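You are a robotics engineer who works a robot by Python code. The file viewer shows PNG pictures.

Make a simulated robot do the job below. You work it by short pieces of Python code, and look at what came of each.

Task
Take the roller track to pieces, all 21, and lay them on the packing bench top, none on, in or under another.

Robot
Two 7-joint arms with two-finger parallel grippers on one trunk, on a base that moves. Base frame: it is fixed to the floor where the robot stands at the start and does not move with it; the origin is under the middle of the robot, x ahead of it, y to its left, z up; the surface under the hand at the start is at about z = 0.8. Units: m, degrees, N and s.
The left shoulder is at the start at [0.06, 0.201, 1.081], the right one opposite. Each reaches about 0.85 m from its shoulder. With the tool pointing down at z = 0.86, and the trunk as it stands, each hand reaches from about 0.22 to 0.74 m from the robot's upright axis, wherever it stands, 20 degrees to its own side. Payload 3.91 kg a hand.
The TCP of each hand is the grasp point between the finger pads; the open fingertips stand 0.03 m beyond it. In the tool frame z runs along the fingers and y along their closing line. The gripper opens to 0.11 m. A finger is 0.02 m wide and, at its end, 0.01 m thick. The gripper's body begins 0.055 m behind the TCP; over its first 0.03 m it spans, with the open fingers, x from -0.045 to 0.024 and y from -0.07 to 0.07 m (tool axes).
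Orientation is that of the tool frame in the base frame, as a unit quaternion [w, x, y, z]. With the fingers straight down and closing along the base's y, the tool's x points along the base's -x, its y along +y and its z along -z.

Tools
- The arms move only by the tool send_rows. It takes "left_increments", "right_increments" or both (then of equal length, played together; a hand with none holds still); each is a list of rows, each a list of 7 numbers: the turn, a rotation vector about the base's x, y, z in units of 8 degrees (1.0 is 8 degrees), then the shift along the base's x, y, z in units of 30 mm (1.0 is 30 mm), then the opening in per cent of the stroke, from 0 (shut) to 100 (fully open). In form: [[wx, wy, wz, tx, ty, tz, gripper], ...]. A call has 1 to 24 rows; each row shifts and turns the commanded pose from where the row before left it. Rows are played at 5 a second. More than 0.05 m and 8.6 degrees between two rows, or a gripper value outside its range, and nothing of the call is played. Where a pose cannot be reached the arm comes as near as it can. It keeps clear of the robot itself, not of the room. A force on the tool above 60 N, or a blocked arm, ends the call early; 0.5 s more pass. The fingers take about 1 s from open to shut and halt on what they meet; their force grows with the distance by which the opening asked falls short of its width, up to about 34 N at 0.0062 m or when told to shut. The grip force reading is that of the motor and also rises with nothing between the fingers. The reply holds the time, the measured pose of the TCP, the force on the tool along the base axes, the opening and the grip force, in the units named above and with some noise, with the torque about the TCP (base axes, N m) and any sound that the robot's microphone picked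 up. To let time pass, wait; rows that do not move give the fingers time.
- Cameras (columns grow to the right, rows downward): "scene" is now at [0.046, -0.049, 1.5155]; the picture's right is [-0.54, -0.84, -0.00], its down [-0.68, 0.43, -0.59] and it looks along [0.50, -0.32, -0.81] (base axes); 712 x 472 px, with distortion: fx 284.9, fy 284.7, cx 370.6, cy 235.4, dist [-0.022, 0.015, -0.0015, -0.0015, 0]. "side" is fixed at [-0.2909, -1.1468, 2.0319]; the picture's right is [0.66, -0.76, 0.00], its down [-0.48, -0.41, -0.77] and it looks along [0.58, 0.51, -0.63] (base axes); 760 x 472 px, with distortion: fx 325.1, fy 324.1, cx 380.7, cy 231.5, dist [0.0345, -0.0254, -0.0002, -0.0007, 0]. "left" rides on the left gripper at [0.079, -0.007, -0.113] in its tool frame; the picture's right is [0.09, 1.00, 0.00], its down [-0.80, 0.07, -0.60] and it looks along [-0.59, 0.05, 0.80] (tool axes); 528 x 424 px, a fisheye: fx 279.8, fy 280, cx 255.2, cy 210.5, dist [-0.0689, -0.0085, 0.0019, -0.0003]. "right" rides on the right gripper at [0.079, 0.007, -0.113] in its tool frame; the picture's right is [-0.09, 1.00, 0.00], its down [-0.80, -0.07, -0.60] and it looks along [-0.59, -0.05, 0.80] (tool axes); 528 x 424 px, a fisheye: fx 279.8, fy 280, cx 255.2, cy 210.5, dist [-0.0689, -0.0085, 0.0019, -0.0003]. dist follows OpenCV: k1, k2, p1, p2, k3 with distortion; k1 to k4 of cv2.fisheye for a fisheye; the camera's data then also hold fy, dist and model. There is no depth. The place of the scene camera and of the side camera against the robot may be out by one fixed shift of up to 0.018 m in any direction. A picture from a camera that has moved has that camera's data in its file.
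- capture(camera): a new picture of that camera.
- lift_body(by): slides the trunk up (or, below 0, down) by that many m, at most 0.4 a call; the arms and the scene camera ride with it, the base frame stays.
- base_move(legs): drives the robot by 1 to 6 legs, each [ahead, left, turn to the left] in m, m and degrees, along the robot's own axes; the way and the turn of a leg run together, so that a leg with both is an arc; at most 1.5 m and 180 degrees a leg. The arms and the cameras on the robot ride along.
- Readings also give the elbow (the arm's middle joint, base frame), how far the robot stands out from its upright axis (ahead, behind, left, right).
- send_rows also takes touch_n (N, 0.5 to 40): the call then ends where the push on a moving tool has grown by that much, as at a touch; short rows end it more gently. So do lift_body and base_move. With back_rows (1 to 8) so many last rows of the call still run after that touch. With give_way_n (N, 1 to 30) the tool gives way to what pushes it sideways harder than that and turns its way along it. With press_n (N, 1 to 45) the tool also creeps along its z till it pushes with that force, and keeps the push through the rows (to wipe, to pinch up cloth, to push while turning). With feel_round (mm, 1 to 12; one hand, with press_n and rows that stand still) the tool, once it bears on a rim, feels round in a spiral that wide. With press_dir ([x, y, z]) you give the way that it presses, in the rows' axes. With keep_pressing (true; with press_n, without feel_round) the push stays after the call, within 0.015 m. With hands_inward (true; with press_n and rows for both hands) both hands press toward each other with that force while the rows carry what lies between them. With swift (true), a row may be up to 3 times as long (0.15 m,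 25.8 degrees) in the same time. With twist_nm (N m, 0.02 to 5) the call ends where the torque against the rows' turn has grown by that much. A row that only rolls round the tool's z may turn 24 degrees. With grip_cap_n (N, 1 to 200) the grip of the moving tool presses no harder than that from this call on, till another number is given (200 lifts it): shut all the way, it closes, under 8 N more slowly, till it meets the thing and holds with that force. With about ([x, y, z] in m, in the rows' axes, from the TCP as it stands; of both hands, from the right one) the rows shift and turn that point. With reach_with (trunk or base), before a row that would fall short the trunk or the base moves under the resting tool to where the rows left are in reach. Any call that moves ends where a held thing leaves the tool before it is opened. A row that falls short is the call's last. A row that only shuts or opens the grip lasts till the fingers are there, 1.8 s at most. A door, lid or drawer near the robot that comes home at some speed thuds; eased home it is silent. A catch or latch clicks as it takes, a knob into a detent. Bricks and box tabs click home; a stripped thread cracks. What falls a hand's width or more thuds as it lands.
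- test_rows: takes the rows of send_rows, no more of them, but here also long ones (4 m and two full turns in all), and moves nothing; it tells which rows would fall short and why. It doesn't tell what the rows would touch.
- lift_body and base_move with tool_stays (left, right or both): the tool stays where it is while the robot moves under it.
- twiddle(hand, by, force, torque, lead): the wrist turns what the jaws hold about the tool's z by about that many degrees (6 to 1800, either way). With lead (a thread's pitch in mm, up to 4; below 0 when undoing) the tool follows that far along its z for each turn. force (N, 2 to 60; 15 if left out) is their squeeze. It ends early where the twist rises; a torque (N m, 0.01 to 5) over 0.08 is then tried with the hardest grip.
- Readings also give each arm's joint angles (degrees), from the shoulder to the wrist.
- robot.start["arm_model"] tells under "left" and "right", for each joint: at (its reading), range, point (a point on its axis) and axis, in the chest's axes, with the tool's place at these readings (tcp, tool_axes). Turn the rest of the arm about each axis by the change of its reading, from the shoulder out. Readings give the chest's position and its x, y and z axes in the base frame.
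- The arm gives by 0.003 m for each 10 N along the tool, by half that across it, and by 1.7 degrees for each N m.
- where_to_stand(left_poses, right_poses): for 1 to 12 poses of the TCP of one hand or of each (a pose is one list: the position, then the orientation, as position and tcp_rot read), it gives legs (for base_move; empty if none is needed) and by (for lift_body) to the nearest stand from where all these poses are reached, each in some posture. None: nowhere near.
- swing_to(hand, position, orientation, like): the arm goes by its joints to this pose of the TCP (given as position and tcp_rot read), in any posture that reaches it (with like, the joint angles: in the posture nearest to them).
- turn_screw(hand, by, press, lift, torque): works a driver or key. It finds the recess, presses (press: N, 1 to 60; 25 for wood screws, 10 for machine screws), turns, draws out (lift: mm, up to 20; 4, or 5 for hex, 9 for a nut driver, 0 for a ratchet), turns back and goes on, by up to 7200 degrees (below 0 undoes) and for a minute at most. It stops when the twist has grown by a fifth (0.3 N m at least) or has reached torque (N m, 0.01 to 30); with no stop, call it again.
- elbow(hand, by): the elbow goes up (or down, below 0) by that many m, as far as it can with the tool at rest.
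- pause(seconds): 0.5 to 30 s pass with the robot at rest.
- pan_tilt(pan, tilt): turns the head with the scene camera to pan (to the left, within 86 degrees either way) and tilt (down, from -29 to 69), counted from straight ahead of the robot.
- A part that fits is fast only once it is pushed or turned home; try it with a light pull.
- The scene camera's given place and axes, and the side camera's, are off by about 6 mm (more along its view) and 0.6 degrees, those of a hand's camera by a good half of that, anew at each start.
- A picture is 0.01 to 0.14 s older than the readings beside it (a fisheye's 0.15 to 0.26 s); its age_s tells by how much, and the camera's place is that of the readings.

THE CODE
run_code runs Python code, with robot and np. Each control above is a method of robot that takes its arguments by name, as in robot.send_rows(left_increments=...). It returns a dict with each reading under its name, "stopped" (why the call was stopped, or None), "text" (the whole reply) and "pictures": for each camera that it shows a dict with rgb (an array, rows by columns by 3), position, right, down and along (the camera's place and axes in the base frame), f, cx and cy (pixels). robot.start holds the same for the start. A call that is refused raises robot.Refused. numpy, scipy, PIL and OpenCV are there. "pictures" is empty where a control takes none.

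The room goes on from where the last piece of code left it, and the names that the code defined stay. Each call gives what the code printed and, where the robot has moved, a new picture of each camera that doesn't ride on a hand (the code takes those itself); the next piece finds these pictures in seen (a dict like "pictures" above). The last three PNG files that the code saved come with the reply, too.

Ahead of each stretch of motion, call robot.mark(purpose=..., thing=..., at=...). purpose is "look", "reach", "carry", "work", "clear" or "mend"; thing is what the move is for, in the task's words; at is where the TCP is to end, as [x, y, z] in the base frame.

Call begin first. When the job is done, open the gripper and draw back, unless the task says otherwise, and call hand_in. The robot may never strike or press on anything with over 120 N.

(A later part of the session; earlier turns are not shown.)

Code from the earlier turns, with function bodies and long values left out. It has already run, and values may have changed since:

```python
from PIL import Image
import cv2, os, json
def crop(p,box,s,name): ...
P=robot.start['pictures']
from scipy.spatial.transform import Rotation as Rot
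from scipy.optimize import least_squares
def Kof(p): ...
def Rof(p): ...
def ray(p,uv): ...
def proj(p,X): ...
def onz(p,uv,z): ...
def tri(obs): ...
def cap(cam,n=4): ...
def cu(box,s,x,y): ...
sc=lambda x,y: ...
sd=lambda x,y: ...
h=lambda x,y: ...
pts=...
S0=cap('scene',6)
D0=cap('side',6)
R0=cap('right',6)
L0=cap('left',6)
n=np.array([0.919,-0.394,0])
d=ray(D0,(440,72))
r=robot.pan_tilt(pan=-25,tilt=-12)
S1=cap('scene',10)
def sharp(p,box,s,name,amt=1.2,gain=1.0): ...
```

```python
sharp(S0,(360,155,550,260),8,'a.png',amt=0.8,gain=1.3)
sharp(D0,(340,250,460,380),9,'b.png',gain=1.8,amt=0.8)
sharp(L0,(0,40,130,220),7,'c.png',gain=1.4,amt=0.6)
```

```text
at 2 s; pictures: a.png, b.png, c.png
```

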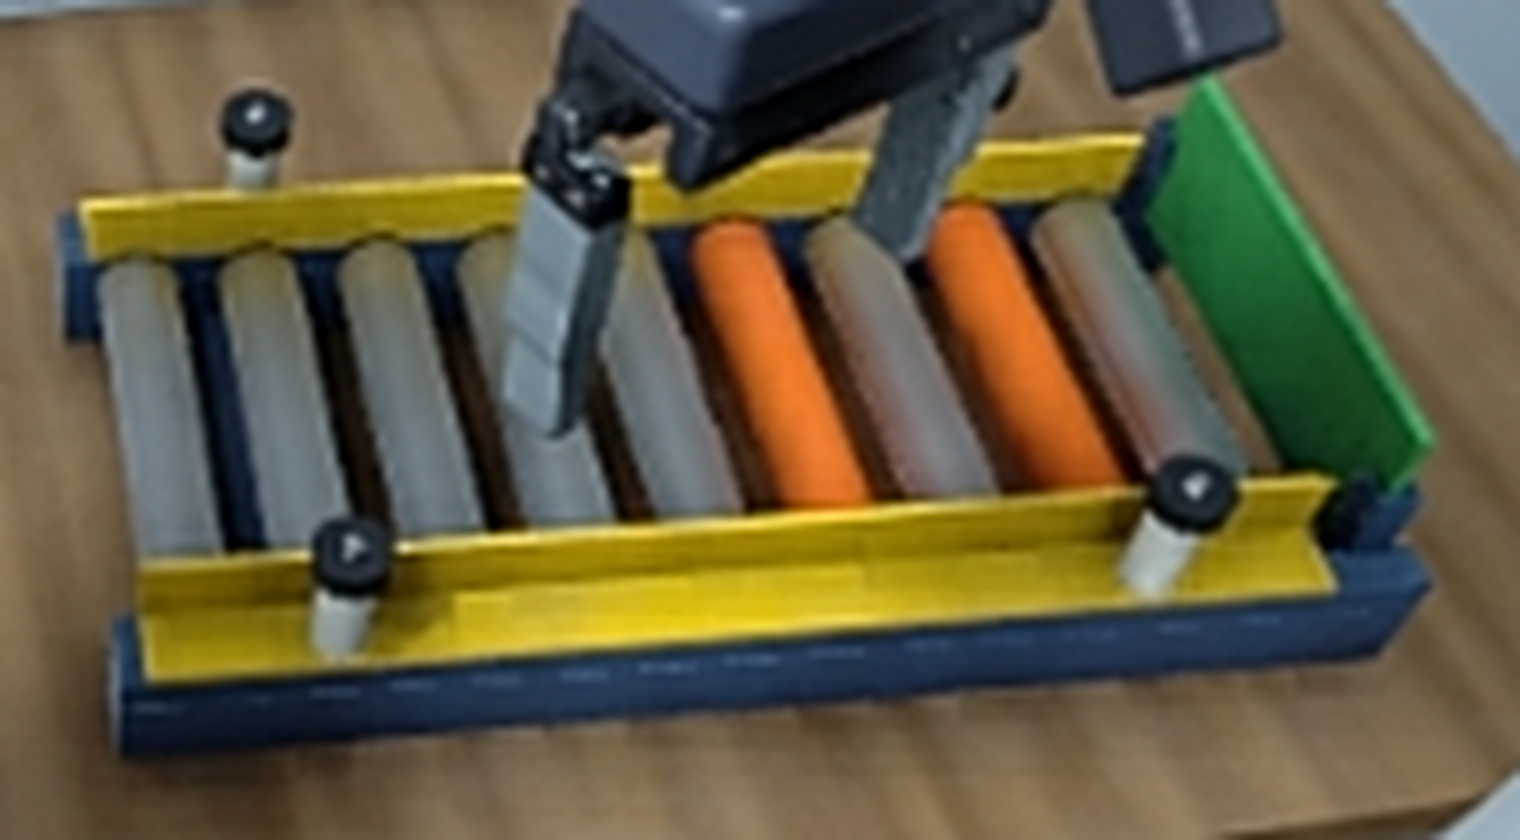

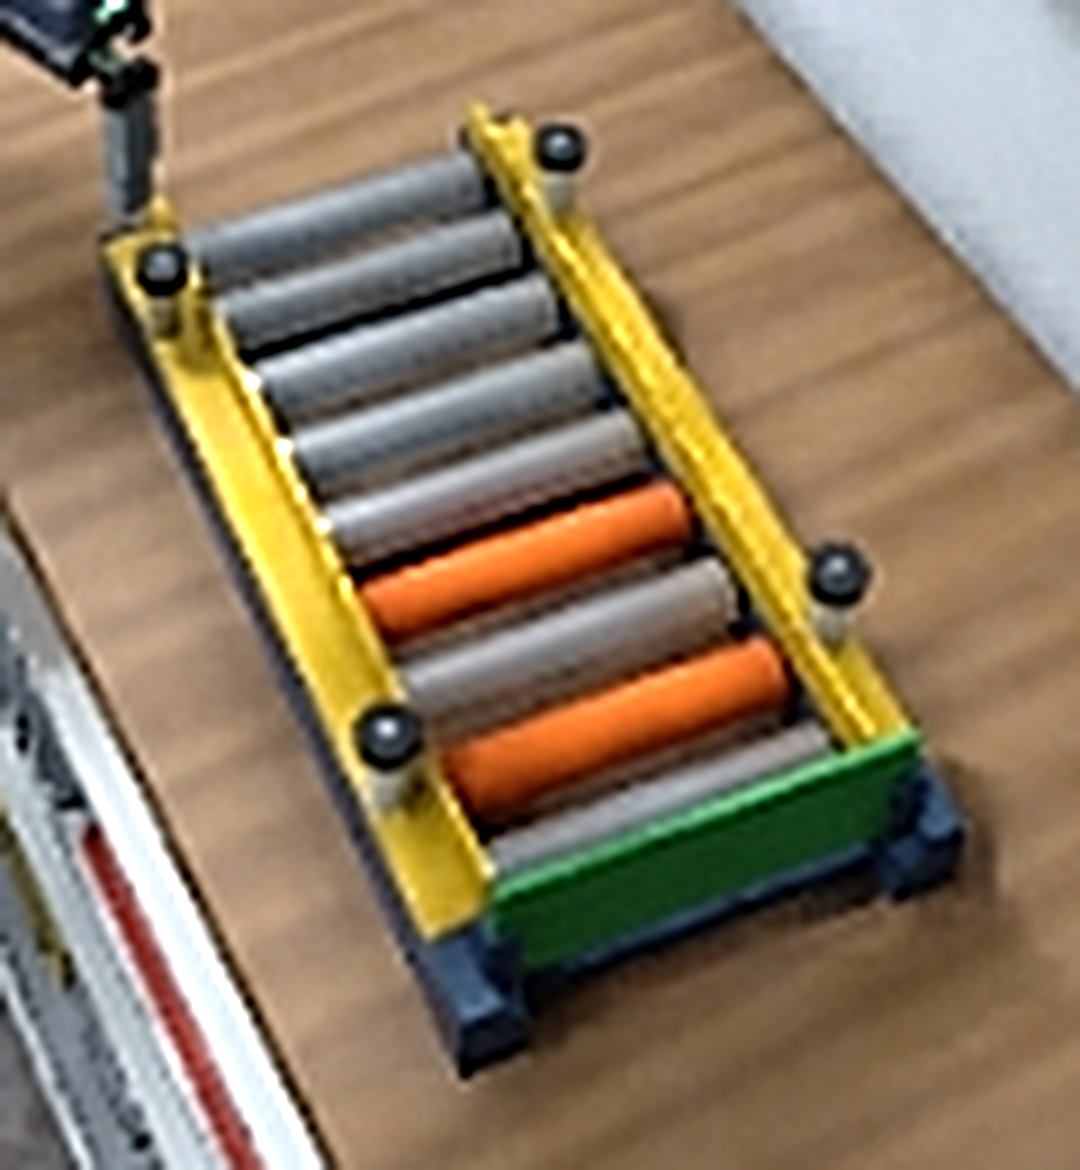

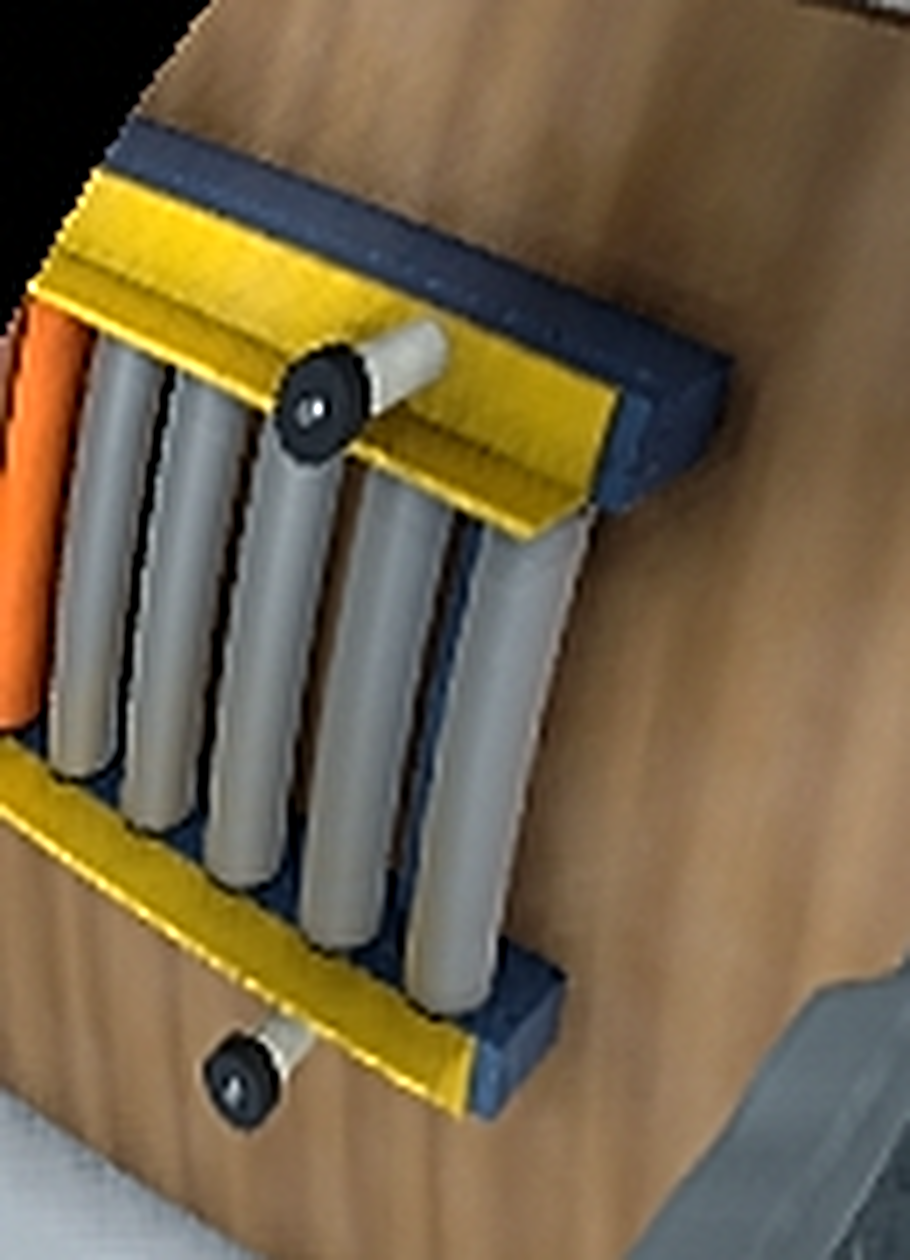

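```python
sc=lambda x,y: cu((360,155),8,x,y); sd=lambda x,y: cu((340,250),9,x,y); lf=lambda x,y: cu((0,40),7,x,y); rt=lambda x,y: cu((20,60),4,x,y)
V={'S0':('scene',S0),'D0':('side',D0),'R0':('right',R0),'L0':('left',L0)}
OBS={'kNL':{'S0':sc(354,545),'D0':sd(161,264),'R0':rt(1036,435),'L0':lf(311,409)},
'kNR':{'S0':sc(1197,484),'D0':sd(389,730),'R0':rt(226,187)},
'kFL':{'S0':sc(256,111),'D0':sd(560,141),'L0':lf(234,1088)},
'kFR':{'D0':sd(838,566),'R0':rt(217,656)},
'rNLtop':{'S0':sc(138,566),'D0':sd(158,200),'R0':rt(1181,510),'L0':lf(531,538)},
'rNLout':{'S0':sc(147,680),'D0':sd(106,243),'R0':rt(1206,408),'L0':lf(618,392)},
'rNRtop':{'S0':sc(1333,478),'R0':rt(130,187)},
'rNRout':{'S0':sc(1337,584),'D0':sd(429,937),'R0':rt(176,97)},
'rFLtop':{'S0':sc(79,203),'D0':sd(475,102),'L0':lf(464,1116)},
'rFRtop':{'S0':sc(1147,135),'R0':rt(131,553)},
'gN':{'S0':sc(1430,442),'D0':sd(495,886),'R0':rt(66,182)},
'gF':{'S0':sc(1208,76),'D0':sd(918,736),'R0':rt(80,584)},
'fNLbot':{'S0':sc(119,755),'L0':lf(735,361)},
'fNRbot':{'S0':sc(1378,655),'D0':sd(465,1075),'R0':rt(178,65)},
'fFLbot':{'S0':sc(68,341),'L0':lf(567,976)},
'bNL':{'S0':(211,305),'R0':h(1158,436),'L0':h(836,349)},
'bFR':{'S0':(522,141),'R0':h(60,556),'D0':(523,366)},
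}
def corr(p,c):
    q=dict(p); R=Rof(p); q['position']=p['position']+R.T@c[:3]
    R2=Rot.from_rotvec(c[3:]).as_matrix()@R
    q['right'],q['down'],q['along']=R2; return q
CAMS=['scene','side','right','left']
SIG={'scene':[.008]*3+[.008]*3,'side':[.01]*3+[.008]*3,'right':[.0025]*3+[.005]*3,'left':[.0025]*3+[.005]*3}
def BA(OBS,V,extra=None,verbose=True):
    names=list(OBS); X0=np.array([tri([(V[v][1],uv) for v,uv in OBS[k].items()])[0] for k in names])
    def f(x,det=False):
        C={c:x[6*i:6*i+6] for i,c in enumerate(CAMS)}; X=dict(zip(names,x[24:].reshape(-1,3)))
        Q={v:corr(p,C[c]) for v,(c,p) in V.items()}; res=[]; d={}
        for k in names:
            for v,uv in OBS[k].items():
                e=proj(Q[v],X[k])-uv; res+=list(e/0.5); d[k,v]=e
        for c in CAMS: res+=list(C[c]/SIG[c])
        if extra: res+=extra(X)
        return (C,X,d) if det else np.array(res)
    s=least_squares(f,np.r_[np.zeros(24),X0.ravel()],loss='soft_l1',x_scale=0.01)
    C,X,d=f(s.x,True)
    if verbose:
        for c in CAMS: print(c,(C[c][:3]*1000).round(1),np.degrees(C[c][3:]).round(2))
        for k in names: print(k,X[k].round(4),{v:d[k,v].round(1).tolist() for v in OBS[k]})
    return C,X
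def extra(X):
    e=[(X[k][2]-X['kNL'][2])/.001 for k in ('kNR','kFL','kFR')]
    e+=[(X[k][2]-X['bNL'][2])/.002 for k in ('bFR','fNLbot','fNRbot','fFLbot')]
    e+=[(X[k][2]-X['rNLtop'][2])/.001 for k in ('rNRtop','rFLtop','rFRtop')]
    return e
C,X=BA(OBS,V,extra)
```

```text
scene [ 4.3 -7.2 19.1] [-0.53  0.1   0.2 ]
side [ 5.3  5.9 -2.7] [-0.15 -0.38 -0.23]
right [ 0.4  1.  -0.9] [ 0.4  -0.13 -0.33]
left [ 1.  -1.1  0.2] [-0.02  0.01  0.07]
kNL [ 0.4269 -0.4037  0.9036] {'S0': [-0.1, 0.1], 'D0': [0.6, -0.1], 'R0': [0.1, -0.1], 'L0': [-0.2, 0.0]}
kNR [ 0.2897 -0.6707  0.9037] {'S0': [0.2, 0.1], 'D0': [0.0, -0.0], 'R0': [0.1, 0.1]}
kFL [ 0.6281 -0.5042  0.9036] {'S0': [0.1, 0.4], 'D0': [-0.2, 0.2], 'L0': [-0.1, 0.4]}
kFR [ 0.4906 -0.7733  0.9037] {'D0': [-0.1, 0.4], 'R0': [0.1, 0.1]}
rNLtop [ 0.4774 -0.3495  0.8766] {'S0': [0.0, -0.2], 'D0': [0.2, -0.4], 'R0': [-0.3, -0.2], 'L0': [0.7, -0.0]}
rNLout [ 0.448  -0.335   0.8524] {'S0': [0.1, -0.1], 'D0': [-0.1, 0.2], 'R0': [0.0, 0.1], 'L0': [0.1, -0.1]}
rNRtop [ 0.2759 -0.7442  0.8766] {'S0': [0.2, -0.2], 'R0': [0.2, -0.0]}
rNRout [ 0.2481 -0.7278  0.8521] {'S0': [0.0, 0.3], 'D0': [-0.2, 0.0], 'R0': [-0.1, 0.2]}
rFLtop [ 0.6512 -0.4282  0.876 ] {'S0': [-1.7, -0.1], 'D0': [-0.0, -1.0], 'L0': [-1.5, -0.2]}
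rFRtop [ 0.4444 -0.8305  0.8766] {'S0': [-0.2, 0.1], 'R0': [-0.2, 0.0]}
gN [ 0.2588 -0.7543  0.9062] {'S0': [-0.1, -0.2], 'D0': [-0.1, 0.2], 'R0': [-0.0, -0.0]}
gF [ 0.4407 -0.8495  0.9032] {'S0': [-0.0, -0.3], 'D0': [0.2, -0.2], 'R0': [0.0, -0.3]}
fNLbot [ 0.4555 -0.3301  0.7977] {'S0': [0.5, 0.2], 'L0': [0.2, 0.3]}
fNRbot [ 0.2319 -0.7645  0.8006] {'S0': [-0.3, 0.2], 'D0': [0.2, 0.3], 'R0': [-0.0, -0.0]}
fFLbot [ 0.6512 -0.4291  0.7968] {'S0': [0.1, -0.1], 'L0': [0.1, -0.1]}
bNL [0.5378 0.1306 0.7967] {'S0': [0.1, -0.1], 'R0': [0.6, 0.3], 'L0': [-0.0, -0.2]}
bFR [ 0.585  -1.1487  0.7951] {'S0': [-0.0, -0.1], 'R0': [-0.4, 0.1], 'D0': [-0.2, -0.0]}
at 2 s; pictures: none, as the robot has not moved
```

```python
ks=np.array([X[k] for k in ('kNL','kNR','kFL','kFR')]); O=ks.mean(0); O[2]=0
el=(ks[0]-ks[1]+ks[2]-ks[3]); ed=(ks[2]-ks[0]+ks[3]-ks[1])
th=(np.arctan2(el[1],el[0])-np.pi/2)*0.6+np.arctan2(ed[1],ed[0])*0.4; print(O,np.degrees(th))
def Rz(a): return Rot.from_rotvec([0,0,a]).as_matrix()
def toT(x): return (np.array(x)-O)@Rz(th)
def frT(x): return np.array(x,float)@Rz(th).T+O
for k in X: print(k,toT(X[k]).round(4))
def fix(p,cam): return corr(p,C[cam])
ZT=0.798
for uv in [(389,213),(309,238),(523,366),(405,434)]: x=onz(fix(D0,'side'),uv,ZT); print(x.round(3),toT(x).round(3))
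def ortho(p,z,dr,lr,ppm,name=None,grid=0.05,gain=1.3,fr=None):
    fr=fr or frT
    d=np.arange(dr[1],dr[0],-1/ppm); l=np.arange(lr[1],lr[0],-1/ppm)
    Lg,Dg=np.meshgrid(l,d); W=fr(np.c_[Dg.ravel(),Lg.ravel(),np.full(Dg.size,z)])
    u=proj(p,W).astype(np.float32).reshape(len(d),len(l),2)
    im=cv2.remap(p['rgb'],u[...,0],u[...,1],cv2.INTER_CUBIC); im=np.clip(im*gain,0,255).astype(np.uint8)
    if grid:
        for g in np.arange(np.ceil(dr[0]/grid)*grid,dr[1],grid):
            y=int(round((dr[1]-g)*ppm)); ov=im.copy(); cv2.line(ov,(0,y),(len(l),y),(0,255,255),1); im=cv2.addWeighted(ov,.35,im,.65,0); cv2.putText(im,'%.3g'%round(g,3),(2,y-2),0,.4,(255,255,255),1)
        for g in np.arange(np.ceil(lr[0]/grid)*grid,lr[1],grid):
            x=int(round((lr[1]-g)*ppm)); ov=im.copy(); cv2.line(ov,(x,0),(x,len(d)),(0,255,255),1); im=cv2.addWeighted(ov,.35,im,.65,0); cv2.putText(im,'%.3g'%round(g,3),(x+2,12),0,.4,(255,255,255),1)
    if name: Image.fromarray(im).save(name)
    return im
ortho(fix(S0,'scene'),ZT,(-0.3,0.45),(-0.55,0.8),1000,'a.png')
ortho(fix(R0,'right'),0.838,(-0.15,0.15),(-0.28,0.28),2500,'b.png',grid=0.025)
ortho(fix(S0,'scene'),0.838,(-0.15,0.15),(-0.28,0.28),2500,'c.png',grid=0.025)
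```

```text
[ 0.45880761 -0.58796378  0.        ] -27.000540672937255
kNL [-0.1121  0.1497  0.9036]
kNR [-0.1131 -0.1505  0.9037]
kFL [0.1128 0.1515 0.9036]
kFR [ 0.1125 -0.1507  0.9037]
rNLtop [-0.0917  0.2209  0.8766]
rNLout [-0.1244  0.2205  0.8524]
rNRtop [-0.092  -0.2222  0.8766]
rNRout [-0.1242 -0.2202  0.8521]
rFLtop [0.0989 0.2297 0.876 ]
rFRtop [ 0.0973 -0.2227  0.8766]
gN [-0.1027 -0.2391  0.9062]
gF [ 0.1026 -0.2412  0.9032]
fNLbot [-0.12    0.2282  0.7977]
fNRbot [-0.122  -0.2603  0.8006]
fFLbot [0.0993 0.2289 0.7968]
bNL [-0.2558  0.6761  0.7967]
bFR [ 0.367  -0.4423  0.7951]
[ 1.039 -0.09   0.798] [0.291 0.707 0.798]
[0.541 0.106 0.798] [-0.242  0.656  0.798]
[ 0.583 -1.149  0.798] [ 0.366 -0.444  0.798]
[ 0.087 -0.941  0.798] [-0.171 -0.484  0.798]
at 2 s; pictures: a.png, b.png, c.png
```

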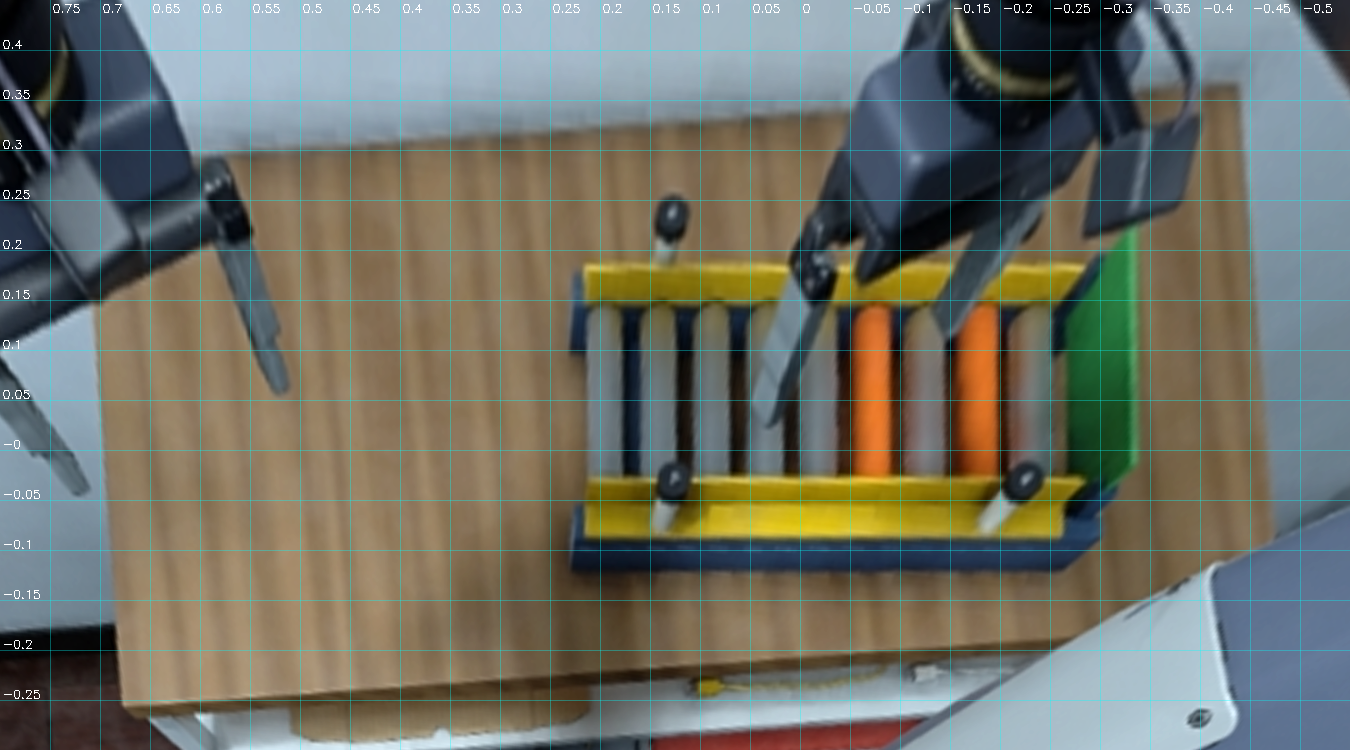

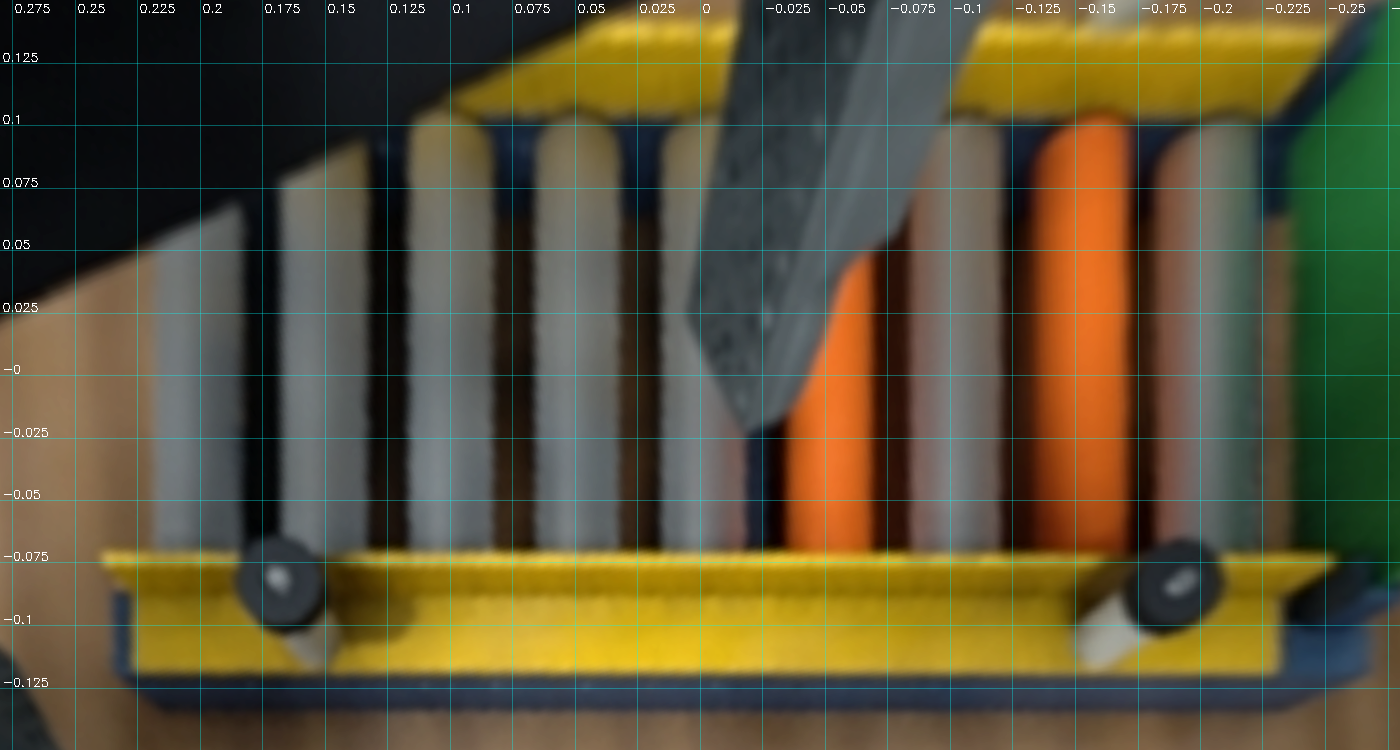

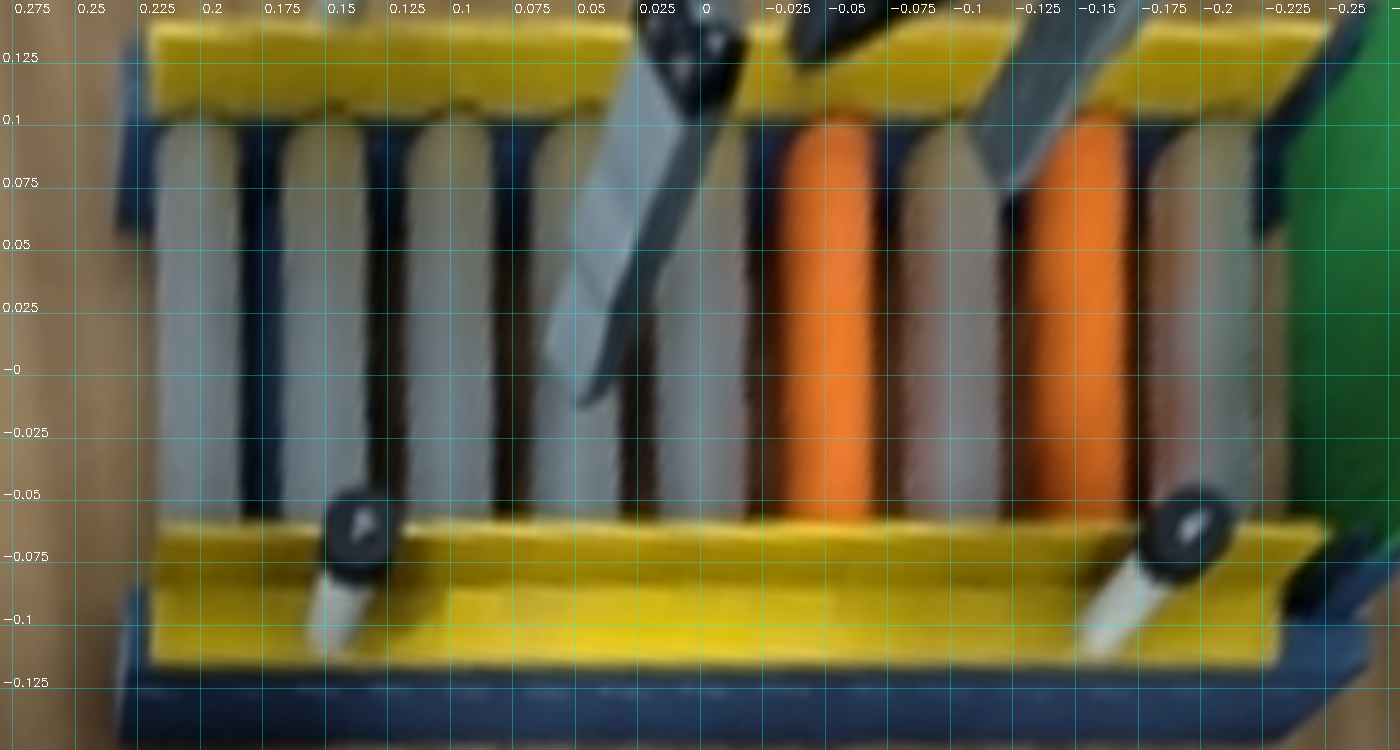

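```python
Rc,Lc,Dc,Sc=fix(R0,'right'),fix(L0,'left'),fix(D0,'side'),fix(S0,'scene')
sharp(D0,(190,290,420,472),5,'a.png',gain=2.5,amt=0.5)
for z in (0.15,0.2,0.25,0.3):
    print(z,[onz(Rc,h(*uv),z).round(3)[:2].tolist() for uv in [(780,68),(880,88),(950,95),(1003,60)]],[onz(Lc,h(*uv),z).round(3)[:2].tolist() for uv in [(560,18),(660,30),(740,35),(800,22)]])
    print('   ',[onz(Dc,uv,z).round(3)[:2].tolist() for uv in [(270,324),(300,345),(312,368),(300,385),(250,418)]])
print(onz(Sc,(287,368),0).round(3),toT(onz(Sc,(287,368),0)).round(3))
print(toT([0,0,0]))
def tq(yaw,lean=0):
    R=Rz(th+np.radians(yaw))@Rot.from_rotvec([0,-np.radians(lean),0]).as_matrix()@np.diag([-1.,1,-1]); return R
def quat(R): q=Rot.from_matrix(R).as_quat(); return [q[3],q[0],q[1],q[2]]
def pose(d,l,z,yaw=0,lean=0): return [float(v) for v in list(frT([d,l,z]))+quat(tq(yaw,lean))]
r=robot.where_to_stand(left_poses=[pose(.1125,.15,.92),pose(-.1125,.15,.92),pose(0,0,.86),pose(-0.1,.57,.84),pose(.12,.4,.84)],right_poses=[pose(.1125,-.15,.92),pose(.16,-.05,.84),pose(0,-.35,.84)])
print(r['text'])
```

```text
0.15 [[0.224, -0.147], [0.245, 0.027], [0.238, 0.167], [0.139, 0.292]] [[0.234, -0.155], [0.243, 0.005], [0.23, 0.133], [0.18, 0.23]]
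    [[0.226, 0.267], [0.257, -0.012], [0.206, -0.189], [0.095, -0.216], [-0.188, -0.153]]
0.2 [[0.225, -0.159], [0.246, 0.007], [0.238, 0.14], [0.144, 0.259]] [[0.239, -0.15], [0.248, 0.002], [0.236, 0.124], [0.189, 0.217]]
    [[0.212, 0.229], [0.242, -0.043], [0.193, -0.215], [0.085, -0.241], [-0.19, -0.18]]
0.25 [[0.227, -0.172], [0.246, -0.014], [0.239, 0.112], [0.149, 0.226]] [[0.245, -0.146], [0.254, -0.001], [0.242, 0.116], [0.197, 0.204]]
    [[0.198, 0.191], [0.228, -0.073], [0.18, -0.241], [0.075, -0.266], [-0.193, -0.206]]
0.3 [[0.228, -0.185], [0.246, -0.035], [0.24, 0.085], [0.154, 0.193]] [[0.251, -0.142], [0.259, -0.004], [0.248, 0.107], [0.205, 0.191]]
    [[0.185, 0.153], [0.213, -0.103], [0.167, -0.266], [0.064, -0.291], [-0.196, -0.233]]
[0.543 0.115 0.   ] [-0.244  0.665  0.   ]
[-0.67573352  0.31557889  0.        ]
legs: None
by: None
at 2 s; pictures: scene, side, a.png
```

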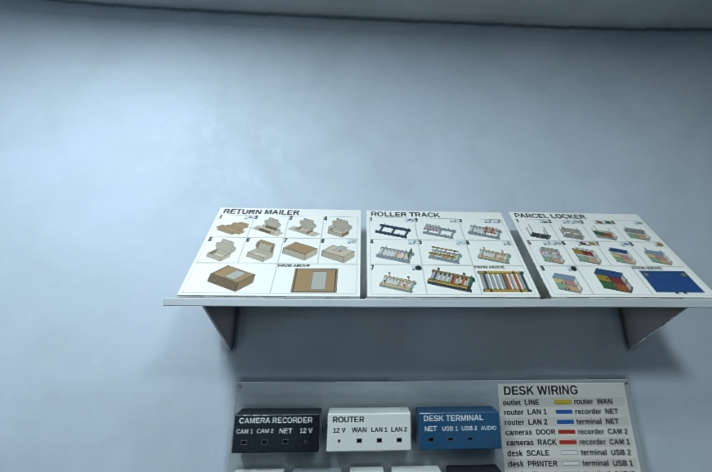

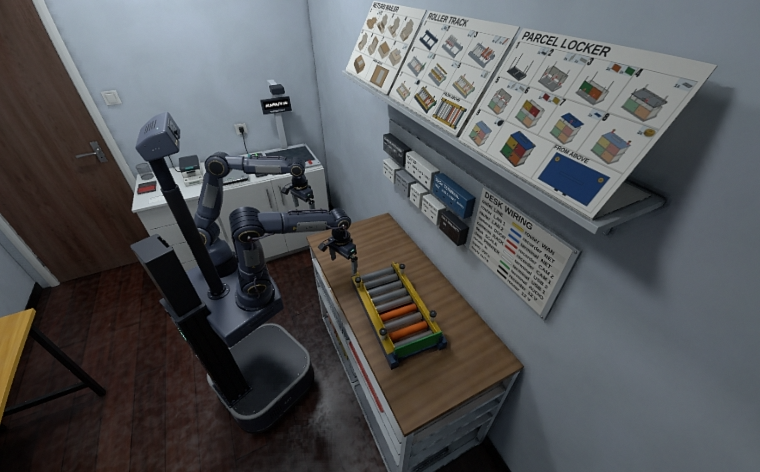

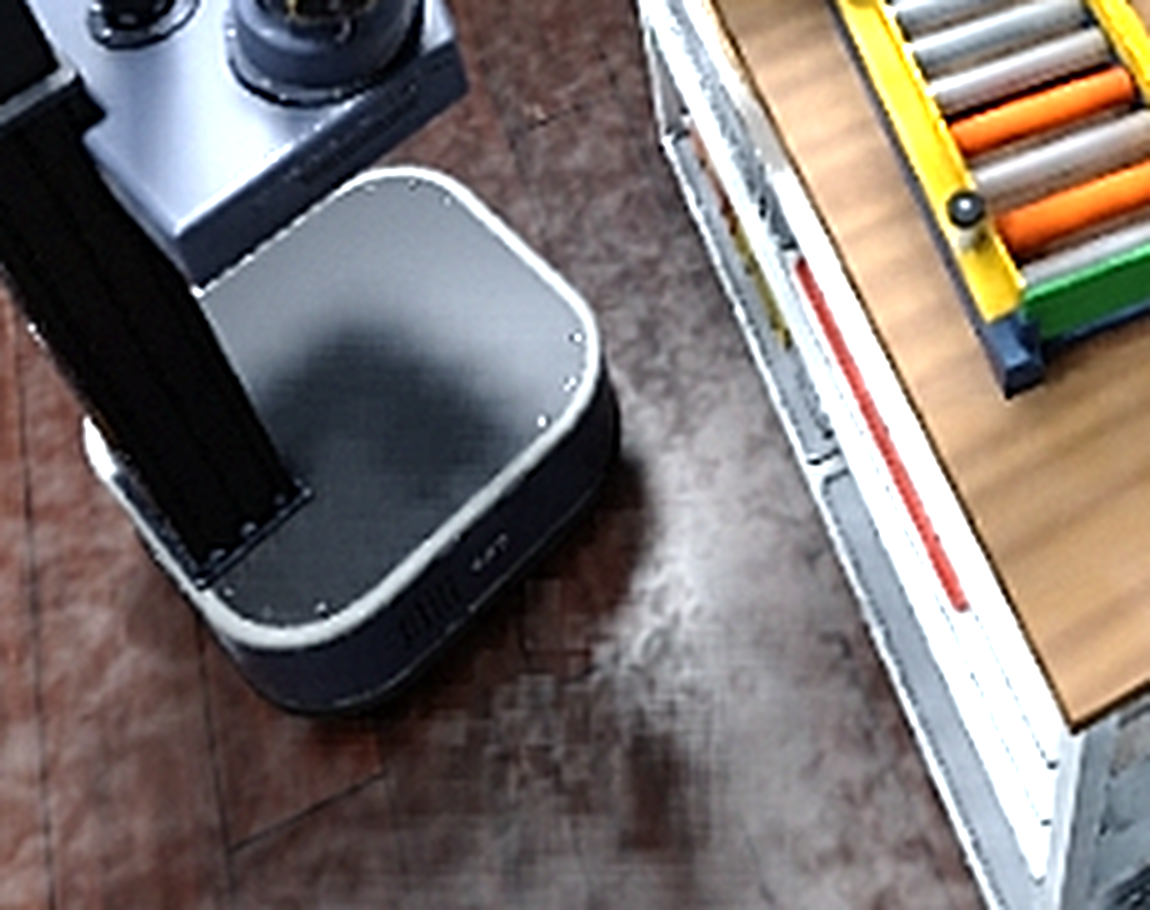

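```python
AM=robot.start['arm_model']
def fk(hand,q,full=False):
    m=AM[hand]; R=np.eye(3); t=np.zeros(3); pts=[]
    for i in range(7):
        a=np.array(m['axis'][i]); a=a/np.linalg.norm(a); p=np.array(m['point'][i])
        pts.append(R@p+t)
        Ri=Rot.from_rotvec(a*np.radians(q[i]-m['at'][i])).as_matrix()
        t=R@(p-Ri@p)+t; R=R@Ri
    out=(R@np.array(m['tcp'])+t, R@np.array(m['tool_axes']).T)
    return out+(pts,) if full else out
def ik(hand,p,R,cp,cR,q0=None):
    m=AM[hand]; q0=np.array(m['at'] if q0 is None else q0,float); rg=np.array(m['range'])
    pc=cR.T@(p-cp); Rc_=cR.T@R
    def f(q):
        a,b=fk(hand,q); return np.r_[(a-pc)*1000,np.degrees(Rot.from_matrix(b@Rc_.T).as_rotvec())*5,(q-q0)*0.005]
    s=least_squares(f,np.clip(q0,rg[:,0]+1,rg[:,1]-1),bounds=(rg[:,0],rg[:,1]))
    return s.x,np.linalg.norm(s.fun[:3]),np.linalg.norm(s.fun[3:6])/5
hb=np.radians(-23.3)
stand=frT([-0.505,0.10,0]); cp=stand+[0,0,1.081]; cR=Rz(hb); print(stand)
for hand,lst in (('left',[(.1125,.15,.92),(.1125,.15,.97),(-.1125,.15,.92),(0,0,.86),(0,-.05,.86),(0,-.1,.86),(0,-.1,.94),(0,-.15,.86),(-0.1,.6,.84),(.12,.3,.84),(.13,.45,.84),(.13,.52,.84),(.1,.58,.84),(0.02,.64,.84),(-.093,0,.89)]),
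                 ('right',[(.1125,-.15,.92),(.1125,.15,.96),(.16,-.05,.84),(.18,-.08,.84),(.095,0,.95),(0,-.35,.84),(.09,-.42,.84),(0,-.24,1.0),(-.1,.3,.84),(-.1,.37,.84),(-.1,.42,.84),(.13,-.33,.84)])):
    for d,l,z in lst:
        q,e,er=ik(hand,frT([d,l,z]),tq(0),cp,cR); print(hand,(d,l,z),q.round(0),round(e,1),round(er,1))
```

```text
[ 0.05425137 -0.26959411  0.        ]
left (0.1125, 0.15, 0.92) [-21.  70.  -4.  48. -16.  70.  22.] 0.0 0.0
left (0.1125, 0.15, 0.97) [-22.  66.  -4.  45. -15.  76.  21.] 0.0 0.0
left (-0.1125, 0.15, 0.92) [-34.  42.  -7. 108. -20.  41.  41.] 0.0 0.0
left (0, 0, 0.86) [-37.  73.  -4.  64. -15.  56.  42.] 0.0 0.0
left (0, -0.05, 0.86) [-41.  79.  -3.  53. -14.  61.  44.] 0.0 0.0
left (0, -0.1, 0.86) [-44.  87.  -3.  39. -13.  69.  46.] 0.0 0.0
left (0, -0.1, 0.94) [-45.  81.  -2.  37. -12.  77.  45.] 0.0 0.0
left (0, -0.15, 0.86) [-46. 102.  -2.  10. -12.  84.  46.] 0.0 0.0
left (-0.1, 0.6, 0.84) [ 31.  41.  -6.  88. -19.  41. -25.] 0.0 0.0
left (0.12, 0.3, 0.84) [ -5.  69.  -5.  53. -18.  60.   9.] 0.0 0.0
left (0.13, 0.45, 0.84) [  9.  70.  -5.  41. -17.  66.  -8.] 0.0 0.0
left (0.13, 0.52, 0.84) [ 15.  73.  -4.  30. -16.  72. -16.] 0.0 0.0
left (0.1, 0.58, 0.84) [ 21.  70.  -4.  32. -16.  70. -22.] 0.0 0.0
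left (0.02, 0.64, 0.84) [ 29.  59.  -4.  51. -16.  61. -28.] 0.0 0.0
left (-0.093, 0, 0.89) [-45.  62.  -4.  85. -15.  48.  50.] 0.0 0.0
right (0.1125, -0.15, 0.92) [  6.  52.  -3.  64. -19.  63.   5.] 0.0 0.0
right (0.1125, 0.15, 0.96) [-23.  69.  -2.  43. -17.  76.  31.] 0.0 0.0
right (0.16, -0.05, 0.84) [ -1.  71.  -4.  47. -18.  63.  12.] 0.0 0.0
right (0.18, -0.08, 0.84) [  2.  74.  -3.  38. -18.  68.   8.] 0.0 0.0
right (0.095, 0, 0.95) [-10.  53.  -3.  67. -19.  64.  21.] 0.0 0.0
right (0, -0.35, 0.84) [ 31.  46.  -4.  78. -19.  46. -18.] 0.0 0.0
right (0.09, -0.42, 0.84) [ 34.  64.  -1.  37. -16.  68. -26.] 0.0 0.0
right (0, -0.24, 1.0) [ 14.  27.  -2.  87. -21.  62.  -3.] 0.0 0.0
right (-0.1, 0.3, 0.84) [-47.  73.  -6.  74. -11.  48.  57.] 0.0 0.0
right (-0.1, 0.37, 0.84) [-50.  82.  -3.  56. -12.  58.  60.] 0.0 0.0
right (-0.1, 0.42, 0.84) [-51.  91.  -1.  37. -12.  67.  61.] 0.0 0.0
right (0.13, -0.33, 0.84) [ 25.  66.  -2.  40. -18.  67. -16.] 0.0 0.0
at 2 s; pictures: none, as the robot has not moved
```

```python
LAST=None
def show(r,hands=('left','right')):
    global LAST; LAST=r
    print('t',r['clock'],'stopped',r['stopped'])
    for hd in hands:
        R=Rq(r[hd+'_tcp_rot']); 
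        print(hd,'T',toT(r[hd+'_position']).round(4),'rot',np.degrees(Rot.from_matrix(Rz(-th)@R@tq(0).T@Rz(th)).as_rotvec()).round(1),'F',(np.array(r[hd+'_force'])@Rz(th)).round(1),'M',(np.array(r[hd+'_torque'])@Rz(th)).round(2),'w',r[hd+'_width'],'g',r[hd+'_finger_force'],'q',np.round(r[hd+'_joint angles']).tolist())
    known=('clock','left_','right_','trunk','robot x','stands','chest','head')
    for ln in r['text'].split('\n'):
        if not ln.startswith(known): print('  |',ln)
def Rq(q): return Rot.from_quat([q[1],q[2],q[3],q[0]]).as_matrix()
stand=frT([-0.503,0.07,0])
pre=frT([-0.503-0.05,0.07,0])[:2]-[0.0012,-0.0012]
Vm=np.array([[np.sin(hb)/hb,-(1-np.cos(hb))/hb],[(1-np.cos(hb))/hb,np.sin(hb)/hb]])
leg=np.linalg.solve(Vm,pre); print(stand,pre,leg)
robot.mark(purpose='reach',thing='roller track',at=[0.19,-0.82,1.11])
robot.pan_tilt(pan=0,tilt=55)
r=robot.base_move(legs=[[float(leg[0]),float(leg[1]),-23.3]])
show(r); print(r['robot x, y, heading'],r['stands out'])
```

```text
[ 0.0424134  -0.29723217  0.        ] [-0.00333671 -0.27333223] [ 0.05228628 -0.27023343]
t 5.8 stopped None
left T [-0.1086  0.05    1.1491] rot [0.1 0.1 4. ] F [-0.2  0.4 -0.9] M [ 0.02  0.03 -0.03] w 0.1101 g 0.0 q [-43.0, 38.0, -4.0, 70.0, -13.0, 86.0, 42.0]
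right T [-0.1911 -0.3332  1.1106] rot [0.2 0.1 4.2] F [-0.4 -0.5  0.1] M [-0.01 -0.03  0.03] w 0.1098 g 0.0 q [24.0, -2.0, -2.0, 99.0, -19.0, 75.0, -22.0]
[-0.0023, -0.2761, -23.1] [0.496, 0.287, 0.297, 0.498]
at 6 s; pictures: scene, side
```

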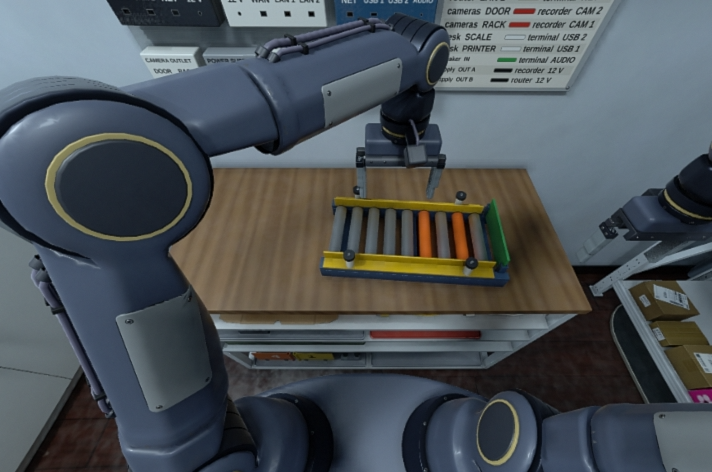

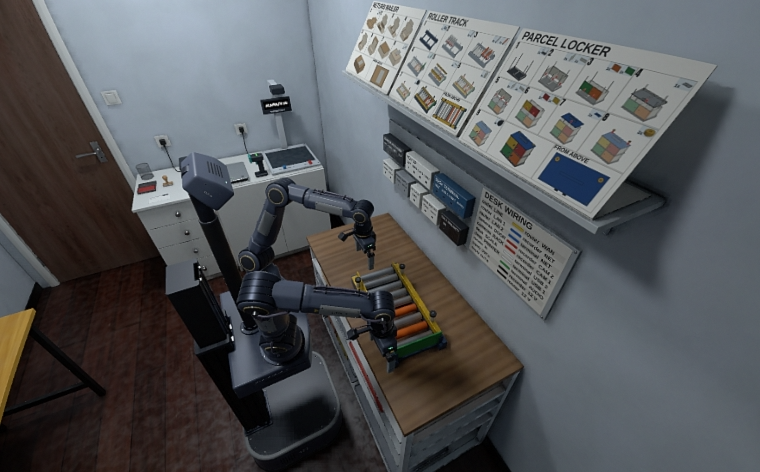

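```python
S2=cap('scene',4); R2=cap('right',4); L2=cap('left',4)
robot.mark(purpose='reach',thing='roller track',at=[0.18,-0.82,1.11])
r=robot.base_move(legs=[[0.05,0,0]]); show(r); print(r['robot x, y, heading'],toT(list(r['robot x, y, heading'][:2])+[0]))
S3=cap('scene',4); R3=cap('right',4); L3=cap('left',4); D3=cap('side',4)
def marks(p,pts,s,name,box=None,gain=1.3):
    box=box or (0,0,p['rgb'].shape[1],p['rgb'].shape[0])
    a=p['rgb'][box[1]:box[3],box[0]:box[2]].astype(np.float32)
    a=cv2.resize(a,None,fx=s,fy=s,interpolation=cv2.INTER_CUBIC); a=a+0.7*(a-cv2.GaussianBlur(a,(0,0),s*1.0))
    a=np.ascontiguousarray(np.clip(a*gain,0,255).astype(np.uint8))
    for x in pts:
        u=(proj(p,x)-box[:2]+.5)*s-.5
        if np.all(np.abs(u)<1e4): cv2.circle(a,(int(round(u[0])),int(round(u[1]))),2,(255,0,255),-1)
    Image.fromarray(a).save(name)
marks(fix(L3,'left'),X.values(),3,'a.png',(0,0,528,300))
marks(fix(R3,'right'),X.values(),3,'b.png',(0,0,528,300))
marks(fix(S3,'scene'),X.values(),6,'c.png',(300,190,550,330))
```

```text
t 7.3 stopped None
left T [-0.0578  0.0564  1.1496] rot [0.1 0.1 4. ] F [-0.7 -0.2  0.8] M [-0.    0.03  0.02] w 0.1101 g 0.0 q [-43.0, 38.0, -4.0, 70.0, -13.0, 86.0, 42.0]
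right T [-0.1428 -0.3284  1.1104] rot [0.1 0.  4.3] F [ 0.2 -0.4  0. ] M [ 0.    0.01 -0.01] w 0.1098 g 0.1 q [24.0, -2.0, -2.0, 99.0, -19.0, 75.0, -22.0]
[0.044, -0.2921, -22.7] [-0.50391634  0.07529309  0.        ]
at 7 s; pictures: scene, side, a.png, b.png, c.png
```

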